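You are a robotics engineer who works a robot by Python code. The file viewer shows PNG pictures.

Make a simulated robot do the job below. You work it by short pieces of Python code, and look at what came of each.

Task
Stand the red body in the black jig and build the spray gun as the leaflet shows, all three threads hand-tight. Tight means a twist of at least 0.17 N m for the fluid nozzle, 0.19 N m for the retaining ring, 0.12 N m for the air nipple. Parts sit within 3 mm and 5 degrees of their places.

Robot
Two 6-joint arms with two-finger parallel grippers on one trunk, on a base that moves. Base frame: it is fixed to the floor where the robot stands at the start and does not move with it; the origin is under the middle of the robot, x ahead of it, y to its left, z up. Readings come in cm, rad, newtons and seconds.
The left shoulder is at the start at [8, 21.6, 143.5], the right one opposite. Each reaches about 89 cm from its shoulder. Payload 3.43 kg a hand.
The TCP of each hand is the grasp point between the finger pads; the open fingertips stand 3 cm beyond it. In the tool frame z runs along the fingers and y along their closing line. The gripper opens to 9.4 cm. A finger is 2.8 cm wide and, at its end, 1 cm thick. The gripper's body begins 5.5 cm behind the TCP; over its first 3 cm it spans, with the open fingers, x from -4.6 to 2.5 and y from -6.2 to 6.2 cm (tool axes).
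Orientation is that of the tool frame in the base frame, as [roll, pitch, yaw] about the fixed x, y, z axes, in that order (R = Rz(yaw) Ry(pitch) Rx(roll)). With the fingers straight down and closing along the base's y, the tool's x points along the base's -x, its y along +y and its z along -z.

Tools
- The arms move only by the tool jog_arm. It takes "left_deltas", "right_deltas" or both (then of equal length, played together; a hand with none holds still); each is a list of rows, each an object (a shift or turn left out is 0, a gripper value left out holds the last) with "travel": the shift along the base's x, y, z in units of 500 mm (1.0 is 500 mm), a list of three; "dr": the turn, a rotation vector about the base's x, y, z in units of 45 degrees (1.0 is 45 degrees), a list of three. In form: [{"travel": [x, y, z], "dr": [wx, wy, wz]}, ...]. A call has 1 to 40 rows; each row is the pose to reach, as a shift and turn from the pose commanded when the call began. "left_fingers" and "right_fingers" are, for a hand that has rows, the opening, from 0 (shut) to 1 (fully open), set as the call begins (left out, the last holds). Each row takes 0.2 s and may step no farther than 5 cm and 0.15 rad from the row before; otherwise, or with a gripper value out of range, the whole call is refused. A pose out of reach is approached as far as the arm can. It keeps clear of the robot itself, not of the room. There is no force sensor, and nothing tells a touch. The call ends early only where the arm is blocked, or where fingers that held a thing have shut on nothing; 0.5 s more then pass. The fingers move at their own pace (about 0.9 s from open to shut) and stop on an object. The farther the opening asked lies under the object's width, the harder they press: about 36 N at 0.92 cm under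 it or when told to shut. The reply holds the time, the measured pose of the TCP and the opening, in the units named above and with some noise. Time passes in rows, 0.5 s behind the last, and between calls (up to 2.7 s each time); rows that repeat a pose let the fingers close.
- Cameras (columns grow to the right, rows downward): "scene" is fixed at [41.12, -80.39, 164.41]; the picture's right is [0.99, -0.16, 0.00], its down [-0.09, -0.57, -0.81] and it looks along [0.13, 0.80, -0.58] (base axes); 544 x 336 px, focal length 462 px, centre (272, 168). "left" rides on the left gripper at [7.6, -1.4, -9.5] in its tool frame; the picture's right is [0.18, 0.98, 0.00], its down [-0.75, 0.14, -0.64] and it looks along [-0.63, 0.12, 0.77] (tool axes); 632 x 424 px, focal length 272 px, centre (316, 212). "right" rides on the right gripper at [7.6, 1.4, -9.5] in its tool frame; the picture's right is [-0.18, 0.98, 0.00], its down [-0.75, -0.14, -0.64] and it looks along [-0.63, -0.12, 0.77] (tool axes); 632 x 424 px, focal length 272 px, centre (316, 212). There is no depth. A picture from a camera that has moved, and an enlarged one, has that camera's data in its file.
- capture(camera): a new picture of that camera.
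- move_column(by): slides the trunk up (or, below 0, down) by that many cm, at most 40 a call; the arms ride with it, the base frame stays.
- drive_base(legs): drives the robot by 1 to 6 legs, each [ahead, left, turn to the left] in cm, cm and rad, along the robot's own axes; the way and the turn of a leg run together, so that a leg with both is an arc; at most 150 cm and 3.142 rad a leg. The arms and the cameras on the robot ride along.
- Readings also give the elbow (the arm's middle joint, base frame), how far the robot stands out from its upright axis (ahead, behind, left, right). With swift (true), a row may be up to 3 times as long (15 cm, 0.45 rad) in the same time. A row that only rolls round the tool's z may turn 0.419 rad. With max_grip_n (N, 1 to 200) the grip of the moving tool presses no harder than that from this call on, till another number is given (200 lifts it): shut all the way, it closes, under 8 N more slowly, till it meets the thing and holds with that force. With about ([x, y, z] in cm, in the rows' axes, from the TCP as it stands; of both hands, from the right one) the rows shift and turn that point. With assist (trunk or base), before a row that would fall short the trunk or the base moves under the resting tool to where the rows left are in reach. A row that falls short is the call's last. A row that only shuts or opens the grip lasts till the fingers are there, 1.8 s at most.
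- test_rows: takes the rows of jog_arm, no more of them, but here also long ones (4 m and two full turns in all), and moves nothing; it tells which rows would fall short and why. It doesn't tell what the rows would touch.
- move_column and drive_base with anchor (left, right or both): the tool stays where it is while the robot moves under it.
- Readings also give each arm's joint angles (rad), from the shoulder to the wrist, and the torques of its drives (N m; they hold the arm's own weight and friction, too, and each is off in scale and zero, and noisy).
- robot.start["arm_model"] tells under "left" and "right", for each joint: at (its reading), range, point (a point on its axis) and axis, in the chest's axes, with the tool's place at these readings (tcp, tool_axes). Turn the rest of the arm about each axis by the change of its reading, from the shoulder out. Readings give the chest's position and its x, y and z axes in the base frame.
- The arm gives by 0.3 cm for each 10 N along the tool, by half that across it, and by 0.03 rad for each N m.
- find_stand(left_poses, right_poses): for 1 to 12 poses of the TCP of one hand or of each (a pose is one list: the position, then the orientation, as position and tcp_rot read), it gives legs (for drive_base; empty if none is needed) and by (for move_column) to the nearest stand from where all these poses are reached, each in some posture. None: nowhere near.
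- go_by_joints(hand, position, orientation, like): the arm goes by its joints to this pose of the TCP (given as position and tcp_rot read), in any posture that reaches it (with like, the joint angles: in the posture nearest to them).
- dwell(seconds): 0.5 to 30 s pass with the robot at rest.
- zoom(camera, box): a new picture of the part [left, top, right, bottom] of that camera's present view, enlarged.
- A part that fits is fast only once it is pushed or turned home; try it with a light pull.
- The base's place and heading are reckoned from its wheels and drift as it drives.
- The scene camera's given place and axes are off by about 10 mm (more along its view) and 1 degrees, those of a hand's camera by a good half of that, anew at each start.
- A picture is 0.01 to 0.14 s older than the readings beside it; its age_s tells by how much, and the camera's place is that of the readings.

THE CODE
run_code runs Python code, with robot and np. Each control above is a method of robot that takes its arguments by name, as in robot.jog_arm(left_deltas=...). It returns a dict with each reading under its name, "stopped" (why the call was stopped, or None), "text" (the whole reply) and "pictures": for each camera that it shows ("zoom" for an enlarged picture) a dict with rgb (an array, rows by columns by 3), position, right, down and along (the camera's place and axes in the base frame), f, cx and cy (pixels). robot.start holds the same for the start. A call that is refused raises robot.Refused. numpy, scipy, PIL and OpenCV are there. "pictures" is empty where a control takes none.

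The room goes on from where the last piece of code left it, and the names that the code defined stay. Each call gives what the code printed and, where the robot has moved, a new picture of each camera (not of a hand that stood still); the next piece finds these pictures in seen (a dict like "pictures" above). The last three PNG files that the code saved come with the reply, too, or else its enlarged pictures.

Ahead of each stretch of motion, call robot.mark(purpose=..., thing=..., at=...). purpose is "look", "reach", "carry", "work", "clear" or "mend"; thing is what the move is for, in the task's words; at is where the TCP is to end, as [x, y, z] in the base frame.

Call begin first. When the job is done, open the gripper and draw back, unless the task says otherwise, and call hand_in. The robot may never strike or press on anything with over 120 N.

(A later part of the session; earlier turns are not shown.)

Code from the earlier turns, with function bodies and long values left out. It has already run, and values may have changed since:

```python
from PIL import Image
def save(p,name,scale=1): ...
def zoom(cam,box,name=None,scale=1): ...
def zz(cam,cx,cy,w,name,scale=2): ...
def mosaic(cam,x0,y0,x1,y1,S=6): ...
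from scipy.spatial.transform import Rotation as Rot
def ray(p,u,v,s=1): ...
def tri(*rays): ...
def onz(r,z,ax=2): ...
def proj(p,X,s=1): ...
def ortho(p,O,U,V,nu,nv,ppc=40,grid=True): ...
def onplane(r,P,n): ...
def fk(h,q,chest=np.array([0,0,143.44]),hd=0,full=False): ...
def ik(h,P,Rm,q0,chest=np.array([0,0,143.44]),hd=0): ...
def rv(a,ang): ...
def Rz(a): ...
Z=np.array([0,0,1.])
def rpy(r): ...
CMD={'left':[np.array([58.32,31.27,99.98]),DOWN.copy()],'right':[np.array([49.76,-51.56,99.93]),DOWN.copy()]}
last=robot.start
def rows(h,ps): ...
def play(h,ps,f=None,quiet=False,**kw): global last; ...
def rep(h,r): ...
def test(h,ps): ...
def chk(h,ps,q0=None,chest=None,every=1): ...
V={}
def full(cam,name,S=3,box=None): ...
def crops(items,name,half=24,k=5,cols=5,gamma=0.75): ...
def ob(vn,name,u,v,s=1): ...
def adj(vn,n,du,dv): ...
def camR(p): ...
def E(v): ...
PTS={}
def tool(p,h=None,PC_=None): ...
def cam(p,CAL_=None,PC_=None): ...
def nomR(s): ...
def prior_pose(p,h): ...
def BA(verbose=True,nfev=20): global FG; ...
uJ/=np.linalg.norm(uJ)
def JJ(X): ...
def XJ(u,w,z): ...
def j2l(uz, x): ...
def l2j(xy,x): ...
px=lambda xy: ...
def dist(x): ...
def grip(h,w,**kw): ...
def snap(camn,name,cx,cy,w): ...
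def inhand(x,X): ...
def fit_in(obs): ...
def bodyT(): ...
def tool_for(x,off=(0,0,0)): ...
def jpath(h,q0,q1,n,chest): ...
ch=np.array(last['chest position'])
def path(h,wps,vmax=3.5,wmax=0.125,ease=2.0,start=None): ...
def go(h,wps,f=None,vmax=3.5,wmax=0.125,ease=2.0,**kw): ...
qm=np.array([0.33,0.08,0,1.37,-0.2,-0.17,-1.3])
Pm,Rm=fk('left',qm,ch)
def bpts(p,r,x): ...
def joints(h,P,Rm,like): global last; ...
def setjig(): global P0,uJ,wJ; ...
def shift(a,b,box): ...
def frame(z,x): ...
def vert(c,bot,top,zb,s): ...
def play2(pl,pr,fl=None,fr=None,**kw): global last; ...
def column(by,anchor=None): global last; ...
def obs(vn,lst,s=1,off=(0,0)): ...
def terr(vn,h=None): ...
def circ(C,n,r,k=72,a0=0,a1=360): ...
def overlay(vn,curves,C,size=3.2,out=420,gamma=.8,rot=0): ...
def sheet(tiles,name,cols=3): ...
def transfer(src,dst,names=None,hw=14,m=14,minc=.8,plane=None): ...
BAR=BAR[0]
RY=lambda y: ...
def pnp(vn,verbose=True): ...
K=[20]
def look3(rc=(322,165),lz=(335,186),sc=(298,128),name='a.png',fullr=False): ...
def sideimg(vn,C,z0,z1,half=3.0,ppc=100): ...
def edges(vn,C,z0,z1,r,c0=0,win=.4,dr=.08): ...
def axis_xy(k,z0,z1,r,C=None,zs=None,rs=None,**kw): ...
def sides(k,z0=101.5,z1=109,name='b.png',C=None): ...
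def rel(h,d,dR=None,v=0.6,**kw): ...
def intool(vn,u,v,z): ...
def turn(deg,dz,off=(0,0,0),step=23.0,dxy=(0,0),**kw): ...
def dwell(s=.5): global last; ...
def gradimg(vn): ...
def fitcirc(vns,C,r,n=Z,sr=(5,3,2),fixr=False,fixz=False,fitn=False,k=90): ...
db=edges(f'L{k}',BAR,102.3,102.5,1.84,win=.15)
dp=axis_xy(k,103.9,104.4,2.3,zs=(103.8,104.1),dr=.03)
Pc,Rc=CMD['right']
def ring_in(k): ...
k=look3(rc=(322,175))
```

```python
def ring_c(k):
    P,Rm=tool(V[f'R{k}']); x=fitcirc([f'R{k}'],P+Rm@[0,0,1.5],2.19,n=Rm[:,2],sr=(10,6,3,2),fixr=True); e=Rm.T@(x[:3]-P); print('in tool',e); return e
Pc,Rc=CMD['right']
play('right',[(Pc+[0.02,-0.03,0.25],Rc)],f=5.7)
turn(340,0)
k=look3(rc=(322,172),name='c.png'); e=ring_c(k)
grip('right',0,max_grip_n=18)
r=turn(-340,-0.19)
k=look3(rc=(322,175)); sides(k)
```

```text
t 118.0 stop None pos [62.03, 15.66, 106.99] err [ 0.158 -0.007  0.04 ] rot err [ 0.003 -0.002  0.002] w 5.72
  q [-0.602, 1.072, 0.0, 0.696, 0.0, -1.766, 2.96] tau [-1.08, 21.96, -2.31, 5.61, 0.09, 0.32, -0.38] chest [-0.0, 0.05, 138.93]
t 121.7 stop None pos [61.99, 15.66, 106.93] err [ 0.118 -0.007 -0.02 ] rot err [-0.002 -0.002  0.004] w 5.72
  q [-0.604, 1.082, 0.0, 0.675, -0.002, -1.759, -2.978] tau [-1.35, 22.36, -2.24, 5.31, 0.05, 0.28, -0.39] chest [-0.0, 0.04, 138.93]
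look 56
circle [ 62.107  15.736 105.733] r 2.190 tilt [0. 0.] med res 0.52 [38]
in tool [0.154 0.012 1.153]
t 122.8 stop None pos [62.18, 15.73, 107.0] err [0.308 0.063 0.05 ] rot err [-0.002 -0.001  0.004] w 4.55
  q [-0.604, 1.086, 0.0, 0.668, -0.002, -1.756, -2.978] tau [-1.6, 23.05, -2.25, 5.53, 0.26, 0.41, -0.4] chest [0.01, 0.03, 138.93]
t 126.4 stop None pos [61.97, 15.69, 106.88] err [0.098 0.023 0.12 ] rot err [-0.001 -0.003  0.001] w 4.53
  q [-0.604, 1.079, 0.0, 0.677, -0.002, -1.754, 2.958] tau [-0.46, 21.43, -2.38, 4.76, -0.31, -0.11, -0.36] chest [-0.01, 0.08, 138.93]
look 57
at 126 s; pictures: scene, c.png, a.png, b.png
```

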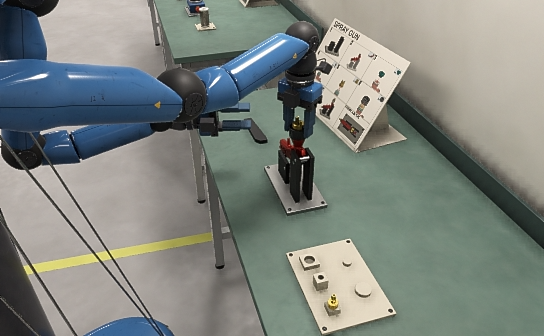

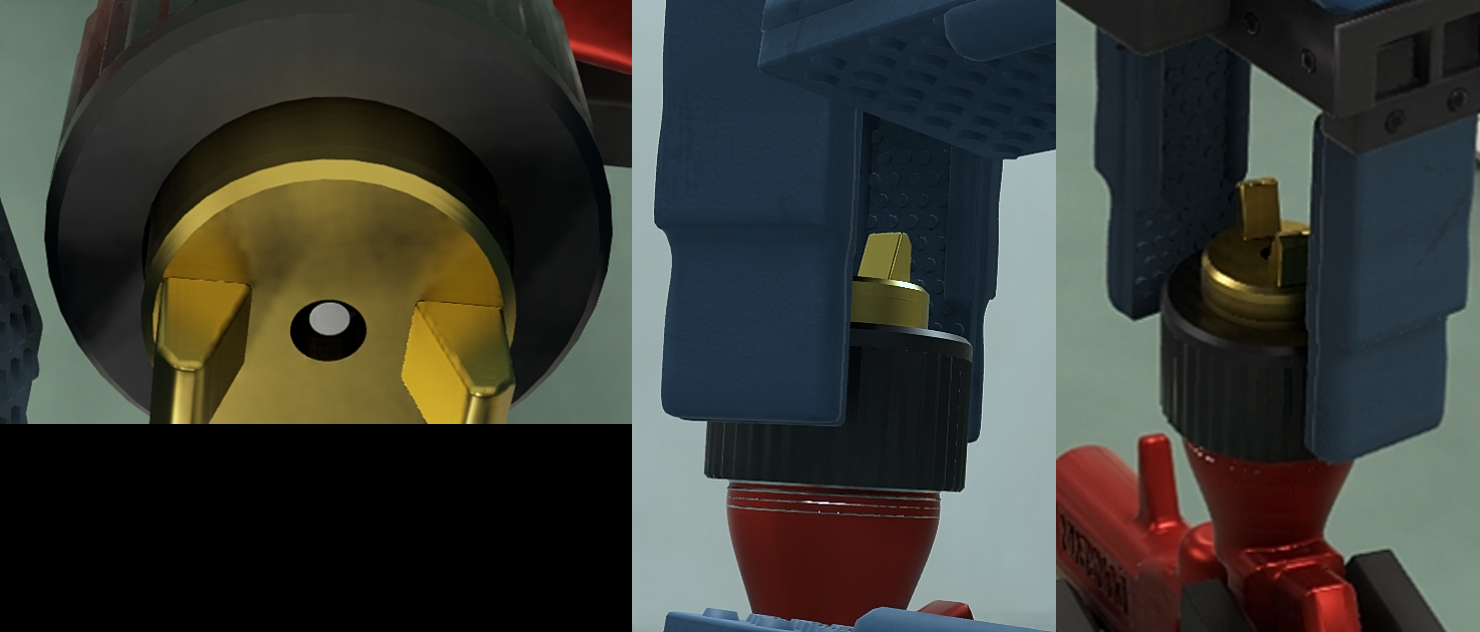

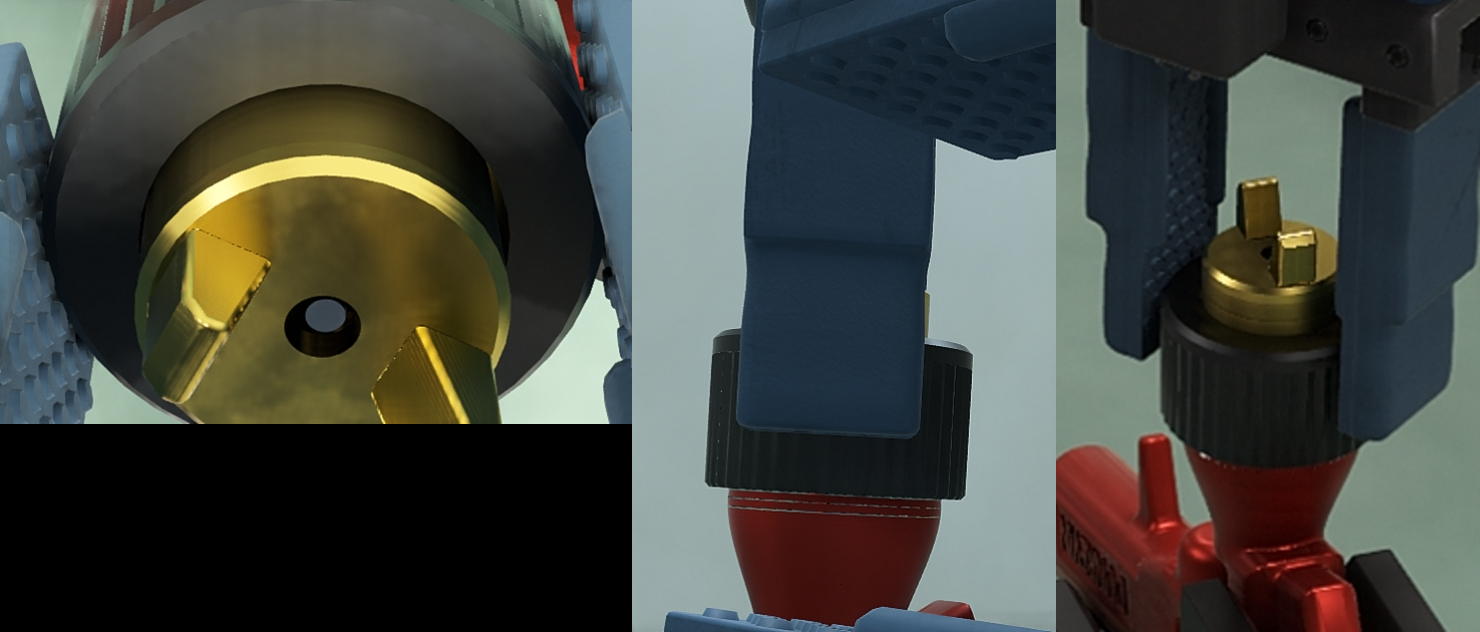

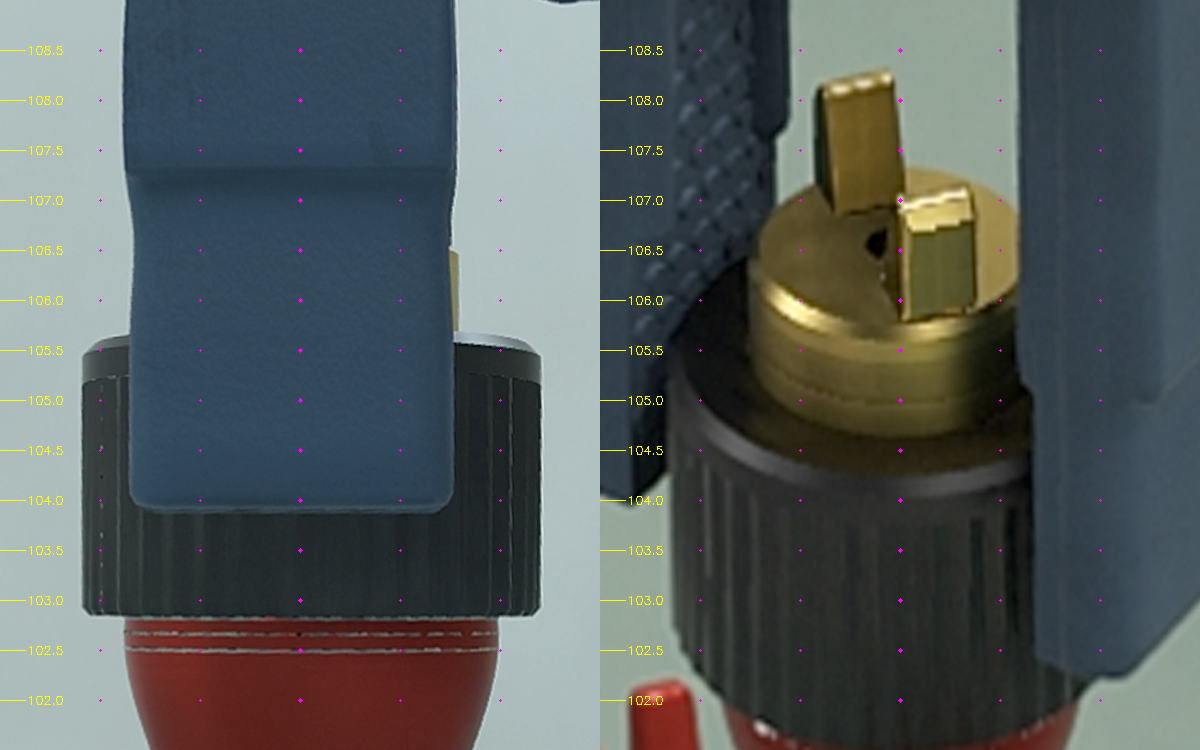

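```python
Pc,Rc=CMD['right']
play('right',[(Pc+[-0.02,0.01,0.15],Rc)],f=5.7)
turn(340,0)
k=look3(rc=(322,172),name='c.png')
grip('right',0,max_grip_n=18)
for a in (130,120,90):
    r=turn(-a,-0.18*a/340)
    k=look3(rc=(322,175))
    if abs(r['right_joint torques'][6]+0.39)>0.12: break
sides(k)
```

```text
t 127.3 stop None pos [62.0, 15.67, 107.06] err [ 0.148 -0.007  0.15 ] rot err [-0.001 -0.003  0.001] w 5.73
  q [-0.604, 1.075, 0.0, 0.691, -0.002, -1.765, 2.958] tau [-1.09, 21.7, -2.24, 5.47, 0.07, 0.24, -0.43] chest [0.02, 0.07, 138.93]
t 131.1 stop None pos [62.03, 15.66, 107.05] err [ 0.178 -0.017  0.14 ] rot err [0.    0.001 0.003] w 5.73
  q [-0.604, 1.08, 0.0, 0.679, 0.002, -1.759, -2.976] tau [-1.44, 22.12, -2.27, 5.17, -0.05, 0.37, -0.38] chest [-0.0, 0.02, 138.93]
look 58
t 132.2 stop None pos [62.04, 15.62, 107.08] err [ 0.188 -0.057  0.17 ] rot err [0.    0.001 0.003] w 4.53
  q [-0.604, 1.08, 0.0, 0.681, 0.002, -1.761, -2.978] tau [-1.21, 21.79, -2.41, 5.17, 0.22, 0.5, -0.44] chest [0.01, 0.02, 138.93]
t 134.0 stop None pos [62.05, 15.63, 107.03] err [ 0.198 -0.047  0.189] rot err [-0.003 -0.003 -0.002] w 4.51
  q [-0.604, 1.075, 0.0, 0.689, -0.003, -1.761, -0.703] tau [-2.2, 20.95, -2.37, 5.09, 0.27, 0.0, -0.36] chest [0.03, 0.03, 138.93]
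look 59
t 135.7 stop None pos [62.1, 15.77, 106.97] err [0.248 0.093 0.192] rot err [ 0.     0.001 -0.001] w 4.51
  q [-0.602, 1.082, 0.0, 0.675, 0.0, -1.756, 1.393] tau [-0.85, 21.25, -2.36, 5.46, 0.11, 0.15, -0.35] chest [-0.03, 0.03, 138.93]
look 60
t 137.0 stop None pos [62.05, 15.77, 106.93] err [0.198 0.093 0.2  ] rot err [ 0.002 -0.007 -0.005] w 4.51
  q [-0.604, 1.07, 0.0, 0.696, -0.002, -1.761, 2.965] tau [-2.29, 19.88, -2.29, 4.53, 0.56, 0.0, -0.36] chest [-0.0, 0.02, 138.93]
look 61
at 137 s; pictures: scene, c.png, a.png, b.png
```

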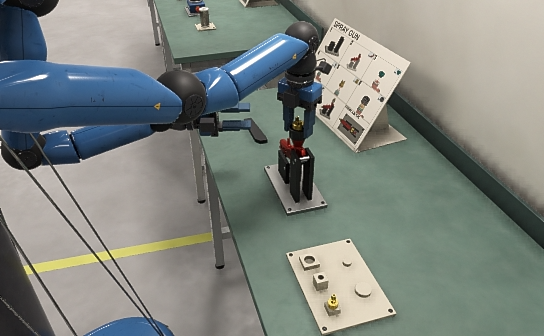

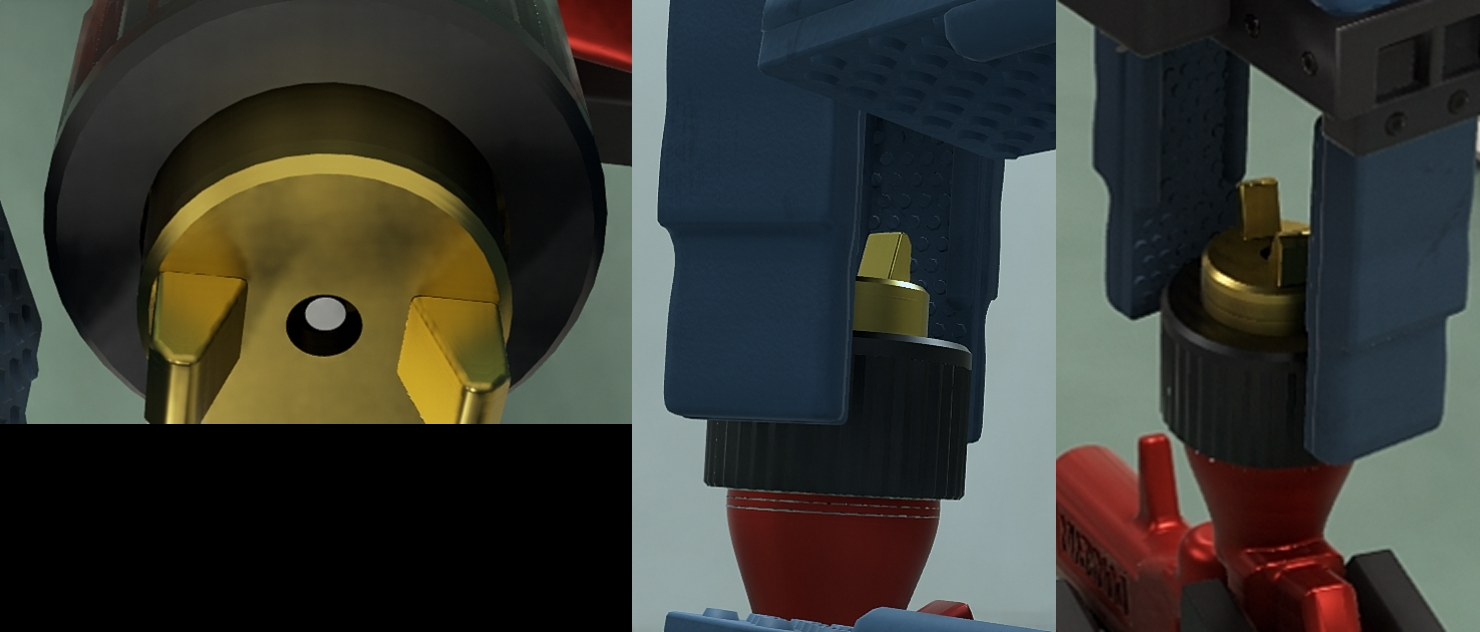

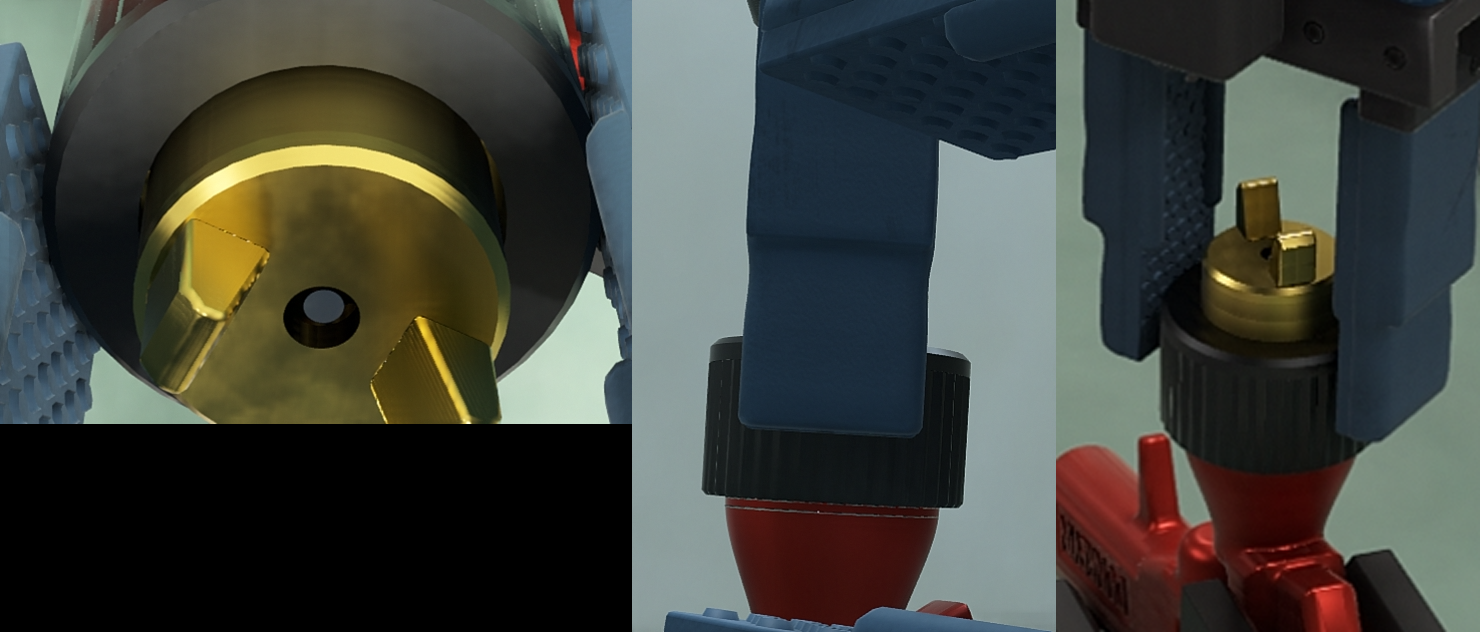

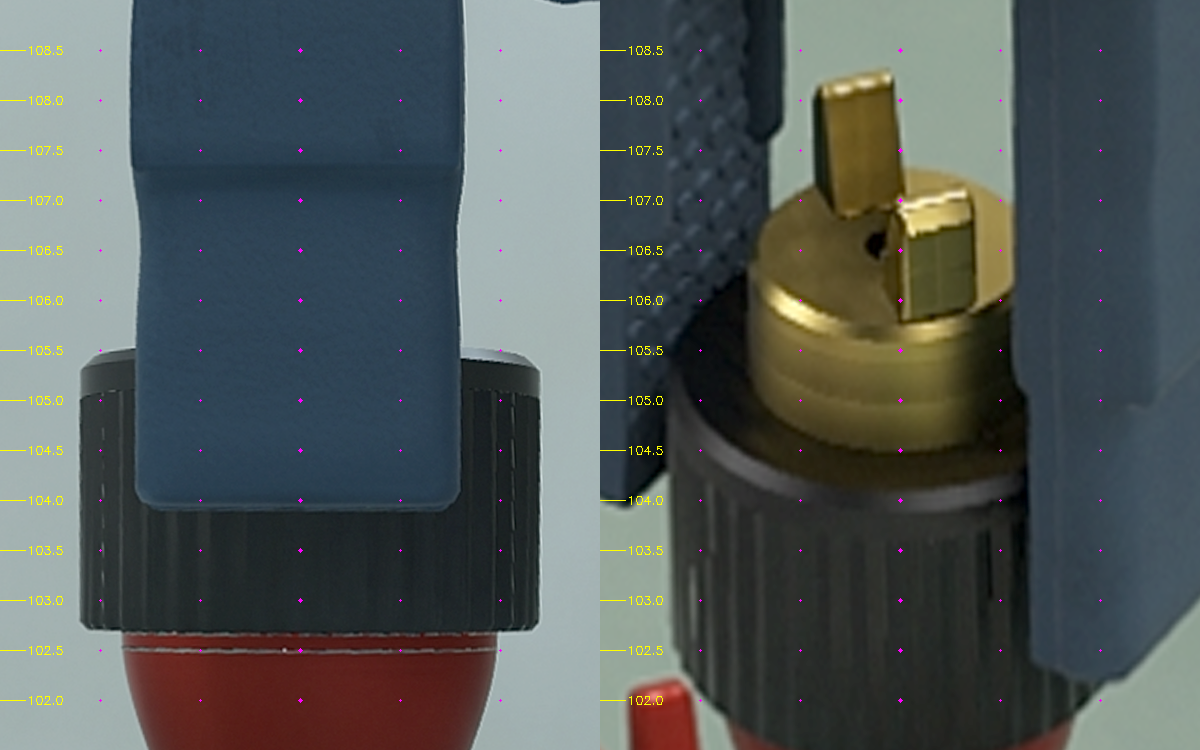

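```python
Pc,Rc=CMD['right']
play('right',[(Pc+[0.0,-0.02,0.1],Rc)],f=5.7)
turn(200,0)
grip('right',0,max_grip_n=20)
k=look3(rc=(322,150),name='c.png'); ks=[k]
for a in (55,25,25,45,45):
    r=turn(-a,-0.18*a/340)
    k=look3(rc=(322,150)); ks.append(k)
    if abs(r['right_joint torques'][6]+0.39)>0.11: break
Image.fromarray(np.vstack([(255*(V[f'R{k}']['rgb'][0:150,60:580]/255.)**.6).astype(np.uint8) for k in ks])).resize((1040,300*len(ks))).save('b.png')
```

```text
t 137.8 stop None pos [61.92, 15.67, 106.85] err [0.068 0.013 0.02 ] rot err [-0.    -0.    -0.001] w 5.64
  q [-0.604, 1.075, 0.0, 0.688, 0.0, -1.763, 2.962] tau [-1.02, 22.64, -2.39, 5.16, 0.13, 0.35, -0.43] chest [-0.01, 0.04, 138.93]
t 140.2 stop None pos [62.06, 15.6, 106.62] err [ 0.208 -0.057 -0.21 ] rot err [0.005 0.001 0.001] w 5.64
  q [-0.602, 1.079, 0.0, 0.677, 0.003, -1.756, -0.531] tau [-1.36, 22.07, -2.14, 5.16, 0.02, 0.35, -0.43] chest [-0.0, 0.05, 138.93]
t 141.1 stop None pos [62.02, 15.61, 106.67] err [ 0.168 -0.047 -0.16 ] rot err [0.003 0.002 0.002] w 4.56
  q [-0.602, 1.08, 0.0, 0.675, 0.003, -1.756, -0.532] tau [-1.1, 21.98, -2.26, 5.05, 0.21, 0.48, -0.42] chest [-0.02, 0.03, 138.93]
look 62
t 142.3 stop None pos [61.82, 15.69, 106.82] err [-0.032  0.033  0.019] rot err [0.    0.001 0.006] w 4.46
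  q [-0.604, 1.073, 0.0, 0.689, 0.0, -1.763, 0.422] tau [-0.82, 21.66, -2.18, 5.34, 0.13, 0.52, -0.2] chest [-0.04, 0.04, 138.93]
look 63
at 142 s; pictures: scene, right, c.png, a.png, b.png
```

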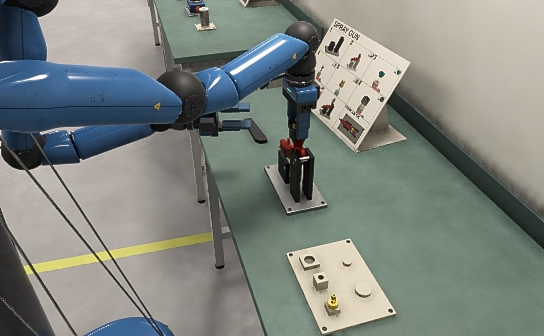

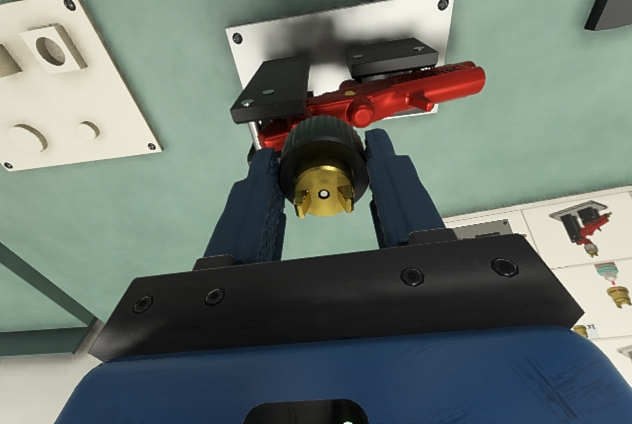

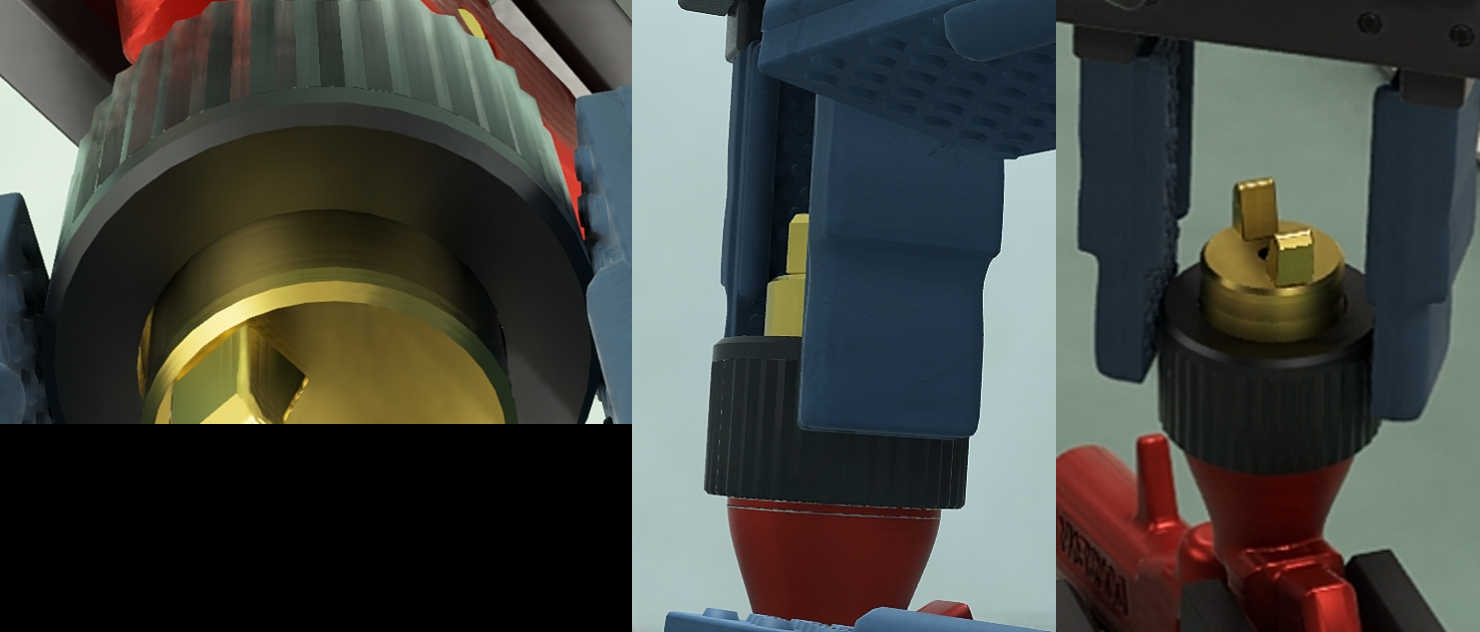

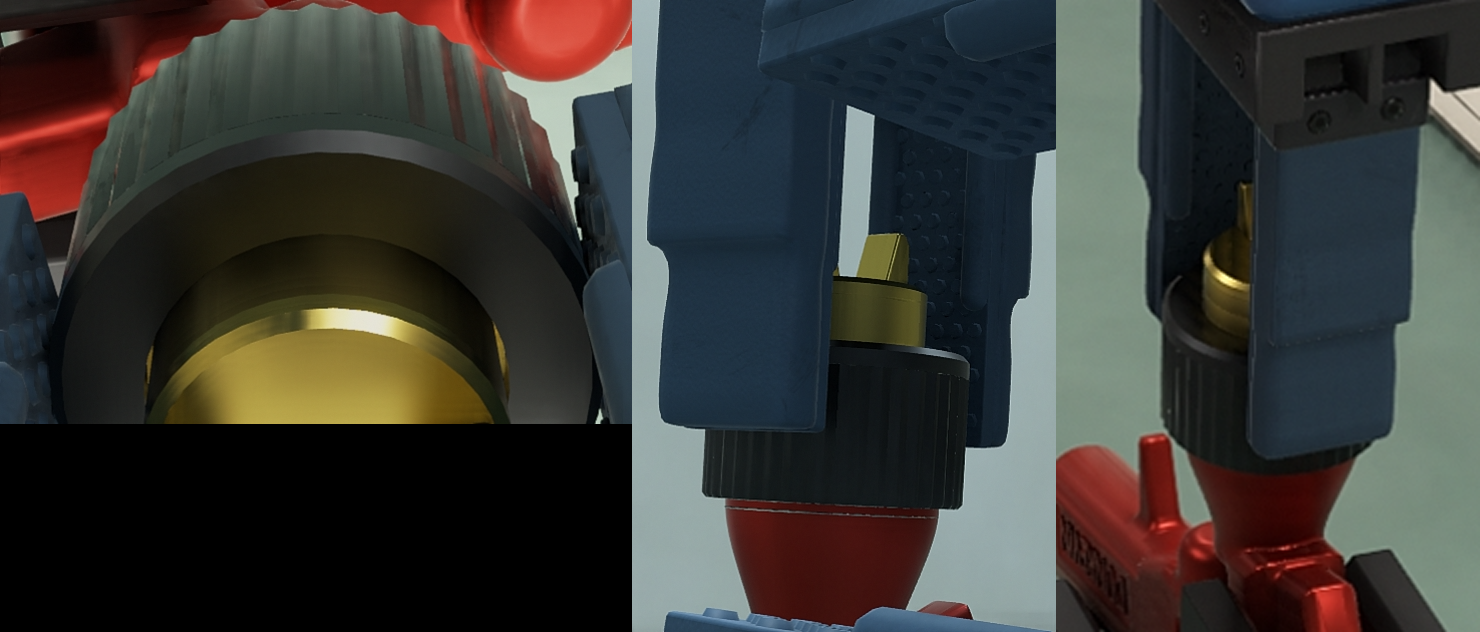

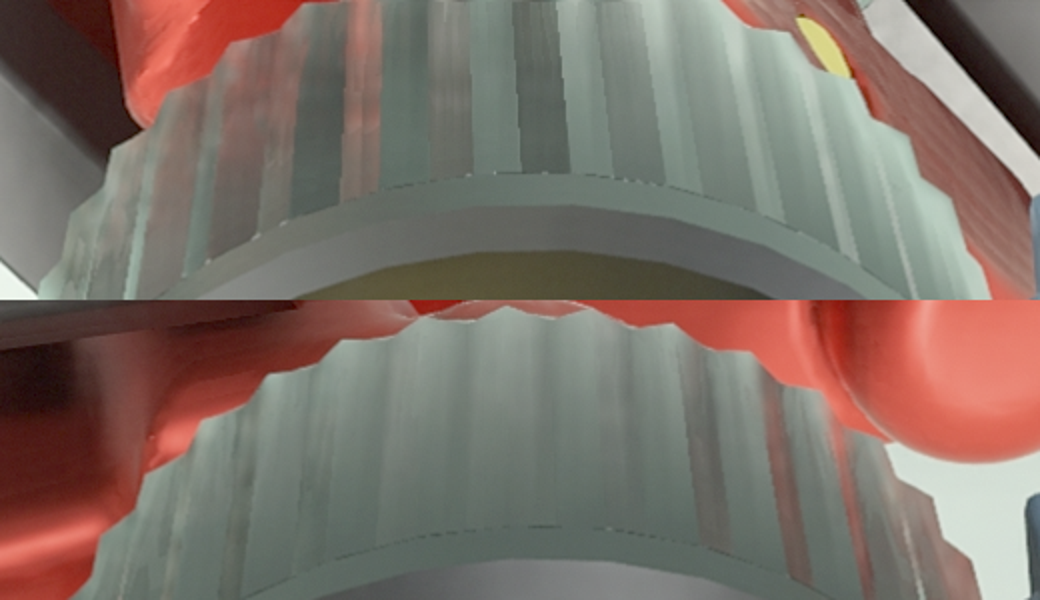

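```python
ks=[K[0]]
for i in range(2):
    r=turn(-4.5,0,f=0,max_grip_n=28)
    k=look3(rc=(322,150)); ks.append(k)
    if r['right_joint torques'][6]+0.39>0.29: break
Image.fromarray(np.vstack([np.hstack([(255*(V[f'R{k}']['rgb'][0:150,60:580]/255.)**.6).astype(np.uint8),(255*(np.rot90(V[f'L{k}']['rgb'])[370:520,60:350]/255.)**.5).astype(np.uint8)]) for k in ks])).resize((1620,300*len(ks))).save('b.png')
```

```text
t 143.1 stop None pos [61.94, 15.7, 106.98] err [0.088 0.043 0.179] rot err [0.    0.003 0.011] w 4.47
  q [-0.602, 1.08, 0.0, 0.675, 0.0, -1.759, 0.497] tau [-0.3, 22.5, -2.19, 5.27, -0.39, 0.68, -0.08] chest [-0.04, 0.05, 138.93]
look 64
at 143 s; pictures: scene, right, a.png, b.png
```

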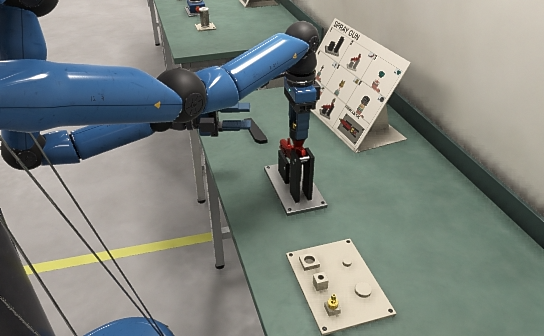

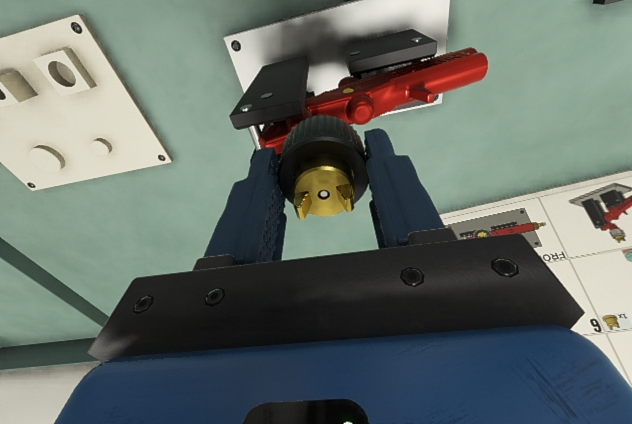

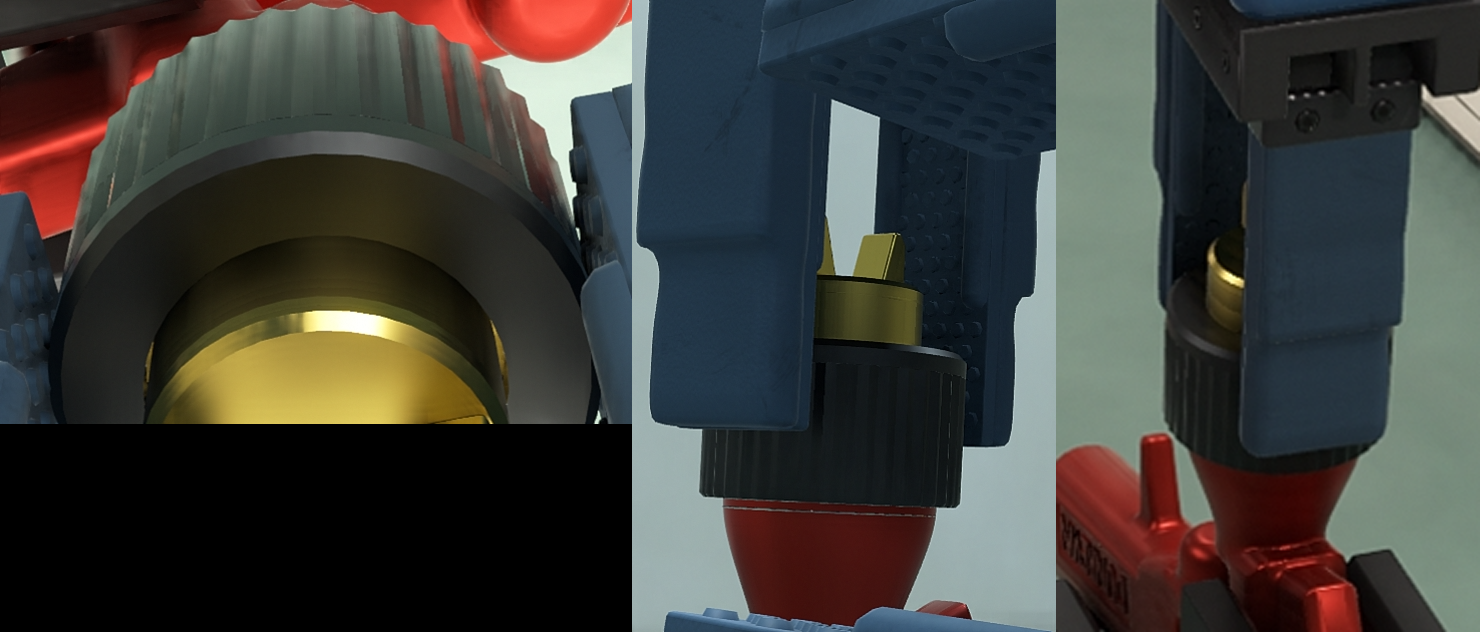

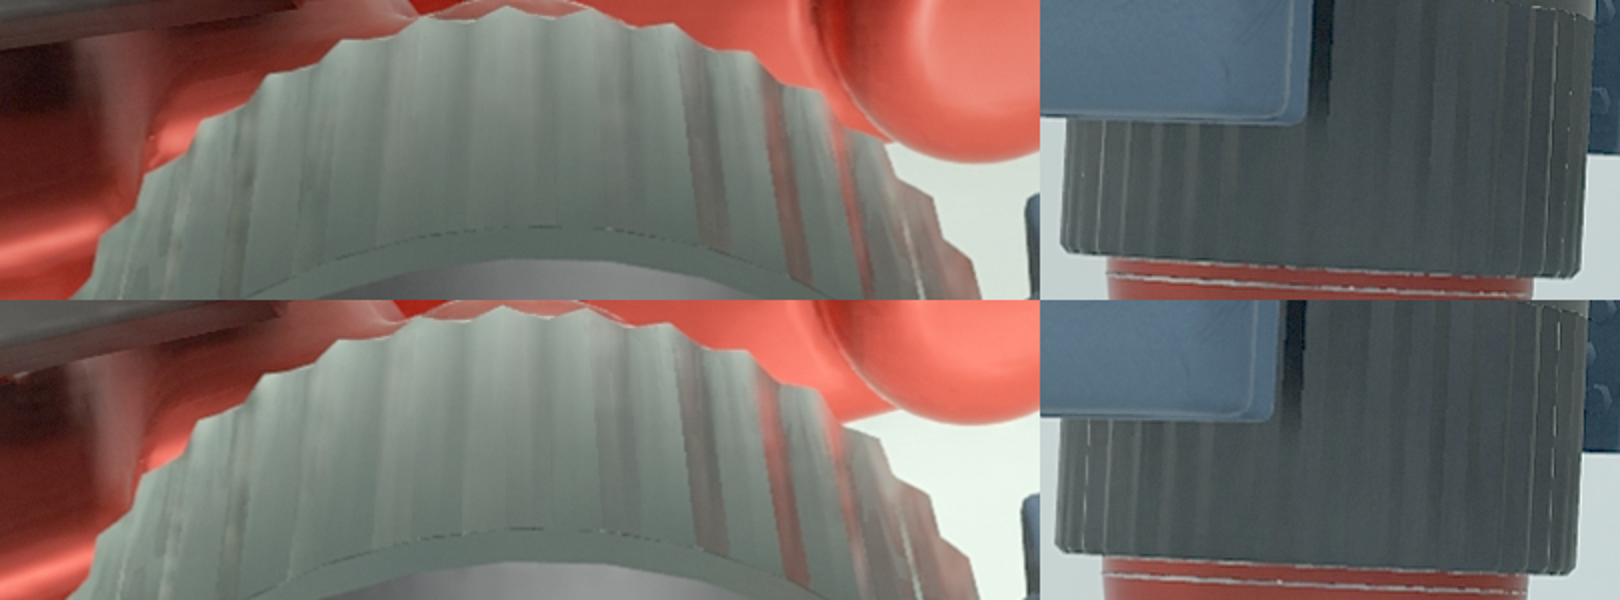

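```python
NP=PTS['nip']
x=fitcirc(['S15','R30f','R1'],NP-2.25*Z,1.0,sr=(8,5,3,2)); KT=x[:3]
print('nip ped',tri(ray(cam('S15'),536,1275),ray(cam('R1'),1704,393)), vert(cam('S15'),(535,1297),(536,1275),85.82,1))
sheet([overlay(v,[circ(KT,Z,x[3],36),circ(KT-1.15*Z,Z,1.06,36)],KT,2.6) for v in ['S15','R30f','R1']],'a.png')
PORT=XJ(9.62,2.27,91.93); DA=uJ*np.cos(np.radians(15))-Z*np.sin(np.radians(15))
def nip_R(theta,phi,da=None):
    da=DA if da is None else da
    up=Z-(Z@da)*da; up/=np.linalg.norm(up); side=np.cross(da,up); t=np.radians(theta); p=np.radians(phi)
    rad=up*np.cos(p)+side*np.sin(p)
    return frame(-(da*np.cos(t)+rad*np.sin(t)),da)
def aik(h,P,Rm,chest,hd=0):
    C=Rz(np.degrees(hd)); s=1 if h=='left' else -1
    W=C.T@(P-20.5*Rm[:,2]-chest)-[7.96,21.57*s,0.02]; Rl=C.T@Rm
    a=np.arctan2(W[1],W[0]); rr=np.hypot(W[0],W[1]); D=np.hypot(rr,W[2]); L1,L2=36.43,31.97
    if D>L1+L2-.25: return None
    el=np.arctan2(W[2],rr); e1=el-np.arccos((L1**2+D*D-L2**2)/(2*L1*D)); e2=el+np.arccos((L2**2+D*D-L1**2)/(2*L2*D))
    q2=0.4845+e1+0.9841; q4=1.43414+(e2-e1)-(0.2320+0.9841); ef=e2+0.1161
    fw=np.array([np.cos(a)*np.cos(ef),np.sin(a)*np.cos(ef),np.sin(ef)]); lf=np.array([-np.sin(a),np.cos(a),0]); up=np.cross(fw,lf)
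    z=Rl[:,2]; q6=-np.arccos(z@fw); q5=-s*np.arctan2(z@lf,-z@up)
    ax=np.cross(fw,z); ax/=np.linalg.norm(ax); ang=np.arctan2(np.cross(ax,Rl[:,1])@z,ax@Rl[:,1])
    return np.array([a*s,q2,0,q4,q5,q6,-s*ang])
print(aik('right',*CMD['right'],np.array(last['chest position'])),last['right_joint angles'],aik('left',Pm,Rot.from_matrix(fk('left',qm,ch)[1]).as_matrix(),ch),qm)
res=[]
for th_ in (50,60,70):
  for bx in (0,8,15):
    for by in range(0,90,10):
      for cz in (139,145,150):
        ok=[];qs=[]
        phis=np.arange(-75,70,5)
        for ph in phis:
            Rm=nip_R(th_,ph); q=aik('right',PORT+1.2*DA-2.3*Rm[:,2],Rm,np.array([bx,by,cz]))
            ok.append(q is not None and -1.97<q[5]<-.3 and abs(q[4])<2.8 and abs(q[6])<2.95 and q[3]>.5)
        best=(0,0,0); st=None
        for i,o in enumerate(ok+[False]):
            if o and st is None: st=i
            if not o and st is not None:
                best=max(best,(phis[i-1]-phis[st],phis[st],phis[i-1])); st=None
        res.append((int(best[0]),int(best[1]),int(best[2]),th_,bx,by,cz))
for bx in (0,8,15):
  for cz in (139,145,150): print(sorted([r for r in res if r[4]==bx and r[6]==cz],reverse=True)[:5])
for a in [(220,268),(201,203)]: print('leg',onz(ray(cam('S0'),a[0]*4,a[1]*4),0))
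```

```text
circle [ 61.443 -23.277  88.396] r 1.010 tilt [0. 0.] med res 0.34 [80, 61, 78]
nip ped (array([ 61.063, -23.341,  84.702]), [0.301, 0.301]) (array([ 60.447, -24.627,  85.82 ]), array([ 60.402, -24.61 ,  86.97 ]))
[-0.604  1.073  0.     0.688  0.    -1.761  0.508] [-0.602, 1.08, 0.0, 0.675, 0.0, -1.759, 0.497] [ 0.33  0.08  0.    1.37 -0.2  -0.17 -1.3 ] [ 0.33  0.08  0.    1.37 -0.2  -0.17 -1.3 ]
[(95, -70, 25, 60, 0, 60, 139), (95, -70, 25, 50, 0, 70, 139), (95, -75, 20, 70, 0, 80, 139), (95, -75, 20, 70, 0, 50, 139), (95, -75, 20, 60, 0, 50, 139)]
[(80, -65, 15, 60, 0, 60, 145), (80, -70, 10, 70, 0, 50, 145), (75, -60, 15, 70, 0, 60, 145), (75, -65, 10, 60, 0, 50, 145), (75, -70, 5, 70, 0, 40, 145)]
[(65, -55, 10, 70, 0, 60, 150), (65, -60, 5, 70, 0, 50, 150), (65, -60, 5, 60, 0, 60, 150), (60, -50, 10, 70, 0, 70, 150), (60, -55, 5, 60, 0, 70, 150)]
[(115, -75, 40, 70, 8, 80, 139), (110, -65, 45, 70, 8, 70, 139), (110, -65, 45, 50, 8, 70, 139), (105, -60, 45, 60, 8, 70, 139), (100, -55, 45, 50, 8, 80, 139)]
[(105, -75, 30, 70, 8, 80, 145), (100, -65, 35, 60, 8, 60, 145), (100, -70, 30, 70, 8, 50, 145), (95, -60, 35, 70, 8, 60, 145), (95, -60, 35, 50, 8, 70, 145)]
[(95, -75, 20, 70, 8, 80, 150), (85, -60, 25, 60, 8, 60, 150), (80, -55, 25, 70, 8, 60, 150), (80, -60, 20, 70, 8, 50, 150), (80, -60, 20, 60, 8, 50, 150)]
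[(130, -75, 55, 70, 15, 80, 139), (130, -75, 55, 60, 15, 80, 139), (110, -50, 60, 50, 15, 80, 139), (110, -65, 45, 50, 15, 70, 139), (95, -75, 20, 70, 15, 70, 139)]
[(120, -75, 45, 70, 15, 80, 145), (110, -60, 50, 50, 15, 70, 145), (105, -55, 50, 70, 15, 70, 145), (100, -50, 50, 60, 15, 70, 145), (95, -45, 50, 50, 15, 80, 145)]
[(110, -75, 35, 70, 15, 80, 150), (95, -55, 40, 70, 15, 60, 150), (95, -55, 40, 60, 15, 60, 150), (95, -60, 35, 70, 15, 50, 150), (95, -60, 35, 60, 15, 50, 150)]
leg [39.368 69.231  0.   ]
leg [ 32.279 117.508   0.   ]
at 143 s; pictures: a.png
```

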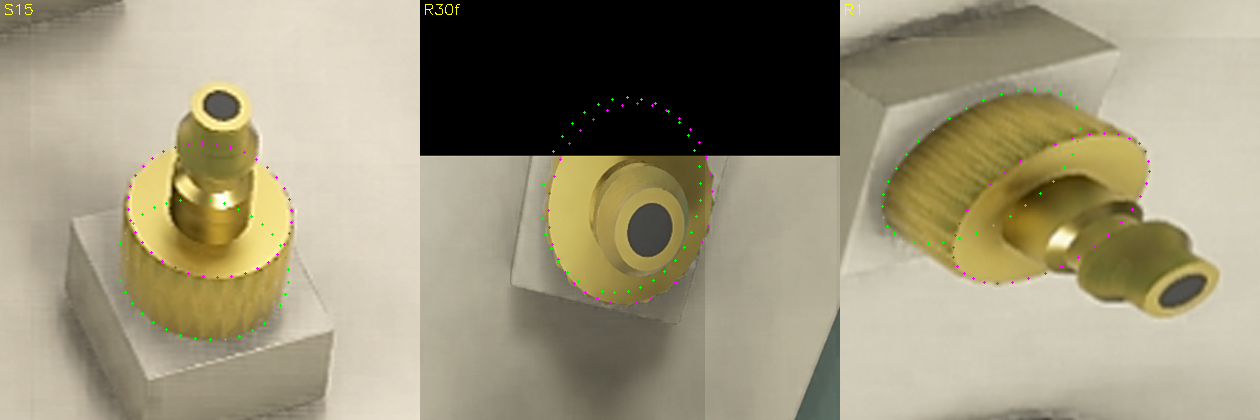

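```python
def K0_for(theta,gap=0.2,z0=2.5):
    t=np.radians(theta); sc=-1.4*np.sin(t)-3*np.cos(t)-gap; return np.array([(sc+z0*np.cos(t))/np.sin(t),0,z0])
import itertools
HULL=np.array(list(itertools.product([-2.6,2.6],[-5.4,5.4],[-5.5,-11.5]))+list(itertools.product([-4.7],[-1.7,1.7],[-6,-10]))+list(itertools.product([6.5,11],[-4.3,1],[-8,-12.5]))+list(itertools.product([-1.5,1.5],[-3.2,3.2],[3,-5]))+[(5.5*np.cos(a),5.5*np.sin(a),-20.5) for a in np.arange(0,6.28,.5)])
for th_ in (60,70,75):
  for cz in (130,135,139,143):
    out=[]
    for ph in np.arange(-80,45,2.5):
        Rm=nip_R(th_,ph); P=PORT-Rm@K0_for(th_); q=aik('left',P,Rm,np.array([0,0,cz]))
        if q is not None and -1.97<q[5]<-.22 and abs(q[6])<2.95 and q[3]>.5 and (P+HULL@Rm.T)[:,2].min()>85.5: out.append(ph)
    print(th_,cz,out[0],out[-1],len(out))
for ph in range(30,-85,-10):
    Rm=nip_R(70,ph); P=PORT-Rm@K0_for(70); print(ph,P,aik('left',P,Rm,np.array([0,0,139])),(P+HULL@Rm.T)[:,2].min().round(1))
NB=np.array([KT[0],KT[1],87.12])
for hdg in (-50,-40,-30,-20,-10):
    t=np.radians(70); Rm=frame(Rz(hdg)@[np.sin(t),0,-np.cos(t)],Z); P=NB-Rm@K0_for(70); print(hdg,P,aik('left',P,Rm,np.array([0,0,139])),aik('left',P+4*Z,Rm,np.array([0,0,139])),(P+HULL@Rm.T)[:,2].min().round(1))
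P,Rm=tool(V['L53'],'left')
sheet([overlay('R53f',[P+HULL@Rm.T],P+Rm@[7,-1,-9],7),overlay('R34',[P+HULL@Rm.T],P+Rm@[7,-1,-9],7)],'a.png',2)
P,Rm=tool(V['S16'],'right'); P2,R2=tool(V['S15'],'right')
sheet([overlay('S16',[P+(HULL*[1,-1,1])@Rm.T],P+Rm@[3,0,-8],10,700)],'b.png',1)
```

```text
60 130 -57.5 0.0 24
60 135 -57.5 17.5 31
60 139 -57.5 12.5 29
60 143 -57.5 5.0 26
70 130 -72.5 -5.0 28
70 135 -72.5 20.0 36
70 139 -72.5 17.5 37
70 143 -72.5 10.0 34
75 130 -75.0 -7.5 28
75 135 -75.0 22.5 35
75 139 -75.0 17.5 38
75 143 -72.5 12.5 35
30 [60.862 30.72  92.724] None 88.3
20 [60.586 30.715 92.847] None 88.7
10 [60.294 30.695 92.923] [ 0.373  0.707  0.     0.839  0.566 -1.846 -1.724] 89.1
0 [59.994 30.66  92.948] [ 0.39   0.565  0.     1.1    0.606 -1.793 -1.724] 89.6
-10 [59.697 30.612 92.923] [ 0.406  0.448  0.     1.285  0.64  -1.695 -1.753] 89.1
-20 [59.41  30.552 92.847] [ 0.421  0.341  0.     1.421  0.677 -1.567 -1.804] 88.7
-30 [59.143 30.481 92.724] [ 0.434  0.243  0.     1.515  0.724 -1.414 -1.879] 88.3
-40 [58.904 30.403 92.556] [ 0.442  0.154  0.     1.571  0.793 -1.242 -1.984] 88.0
-50 [58.7   30.318 92.35 ] [ 0.446  0.079  0.     1.586  0.898 -1.059 -2.129] 87.8
-60 [58.537 30.231 92.11 ] [ 0.443  0.021  0.     1.563  1.065 -0.882 -2.338] 86.9
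-70 [58.42  30.143 91.845] [ 0.433 -0.014  0.     1.501  1.329 -0.737 -2.644] 85.8
-80 [58.353 30.057 91.563] [ 0.415 -0.022  0.     1.399  1.707 -0.665 -3.061] 84.7
-50 [ 60.328 -21.948  89.662] [-0.624  0.461  0.     0.857  1.152 -0.256  1.915] [-0.624  0.414  0.     1.062  0.737 -0.352  2.349] 87.2
-40 [ 60.114 -22.162  89.662] [-0.698  0.441  0.     0.888  0.004 -0.108  3.137] [-0.698  0.398  0.     1.088  0.002 -0.264  3.14 ] 87.2
-30 [ 59.94  -22.41   89.662] [-0.772  0.46   0.     0.857 -1.151 -0.256 -1.917] [-0.772  0.414  0.     1.063 -0.735 -0.351 -2.351] 87.2
-20 [ 59.812 -22.684  89.662] [-0.84   0.521  0.     0.755 -1.378 -0.468 -1.606] [-0.84   0.463  0.     0.984 -1.079 -0.527 -1.945] 87.2
-10 [ 59.734 -22.976  89.662] [-0.898  0.646  0.     0.529 -1.5   -0.674 -1.368] [-0.898  0.55   0.     0.839 -1.247 -0.716 -1.696] 87.2
at 143 s; pictures: a.png, b.png
```

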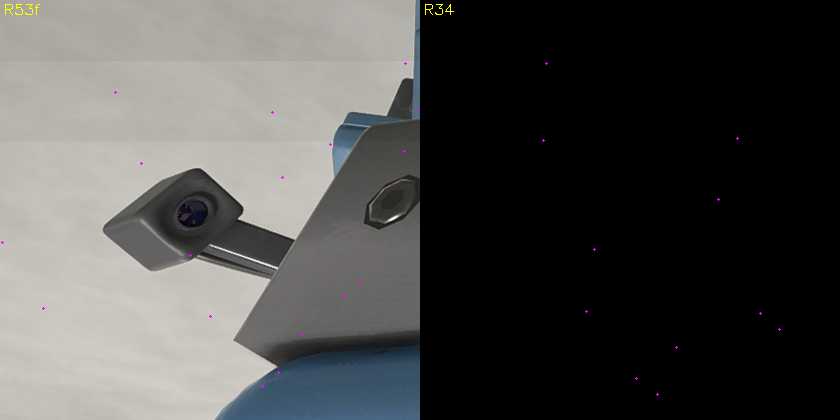

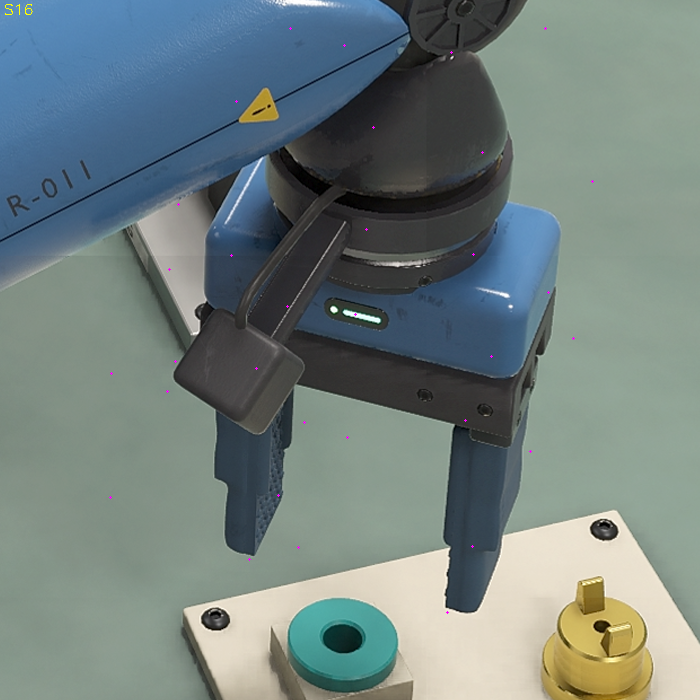

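```python
Pc,Rc=CMD['right']
robot.mark(purpose='clear',thing='retaining ring',at=[48,-52,96])
ps=path('right',[(Pc+5.2*Z,Rc,2.0),([66.5,4,111],Rc),([65,-24,102],RY(0)),([48,-52,96],RY(0))],vmax=4.5); test('right',ps); print([np.round(JJ(p),1).tolist() for p,_ in ps[:7]]); chk('right',ps,every=4);
```

```text
right hand would fall short: row 16, 17 (row 16: joint 5 at its end (1 is at the shoulder); short by 1.2 cm and 0.0 rad; another posture of the arm reaches the last pose; with assist the robot looks for a place from which the rows are in reach)
[[-2.6, 2.0, 107.3], [-2.6, 2.0, 108.7], [-2.7, 2.1, 110.5], [-4.4, 2.5, 111.6], [-8.0, 3.4, 111.6], [-12.3, 4.3, 111.1], [-16.4, 4.5, 110.4]]
0 [ 61.852  15.657 107.306] [-0.6   1.08  0.    0.7   0.   -1.78  0.51] 0.0 elb [ 35.6  -2.4 125. ] wr [ 61.9  15.7 127.8]
4 [ 63.93   10.447 111.554] [-0.52  1.06  0.    0.87  0.   -1.93  0.42] 0.0 elb [ 37.   -4.9 124.5] wr [ 63.9  10.4 132.1]
8 [ 65.965  -5.983 107.791] [-0.26  0.86  0.    1.15  0.   -2.01  0.2 ] 0.17 elb [ 36.8 -13.8 118.1] wr [ 66.1  -6.  128.2]
9 [ 65.743 -10.134 106.457] [-0.19  0.81  0.    1.2   0.   -2.01  0.15] 0.3 elb [ 36.2 -16.  116.6] wr [ 65.9 -10.1 126.8]
10 [ 65.52  -14.284 105.123] [-0.12  0.77  0.    1.24  0.   -2.01  0.09] 0.16 elb [ 35.5 -18.  115.4] wr [ 65.6 -14.3 125.5]
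12 [ 64.811 -22.522 102.527] [ 0.02  0.7   0.    1.28 -0.   -1.98 -0.02] 0.0 elb [ 34.2 -22.  113.7] wr [ 64.8 -22.5 123. ]
15 [ 59.074 -33.761  99.908] [ 0.24  0.56  0.    1.45 -0.   -2.01 -0.24] 0.16 elb [ 29.6 -26.7 110.1] wr [ 59.1 -33.8 120.3]
16 [ 56.845 -37.431  99.122] [ 0.31  0.52  0.    1.49 -0.   -2.01 -0.31] 0.2 elb [ 28.  -28.1 109.3] wr [ 56.9 -37.4 119.5]
20 [ 48.581 -51.044  96.205] [ 0.63  0.46  0.    1.5  -0.   -1.96 -0.63] 0.0 elb [ 23.7 -32.9 108.1] wr [ 48.6 -51.  116.7]
21 [ 48. -52.  96.] [ 0.65  0.46  0.    1.49 -0.   -1.95 -0.65] 0.0 elb [ 23.4 -33.3 108.2] wr [ 48.  -52.  116.5]
at 143 s; pictures: scene
```

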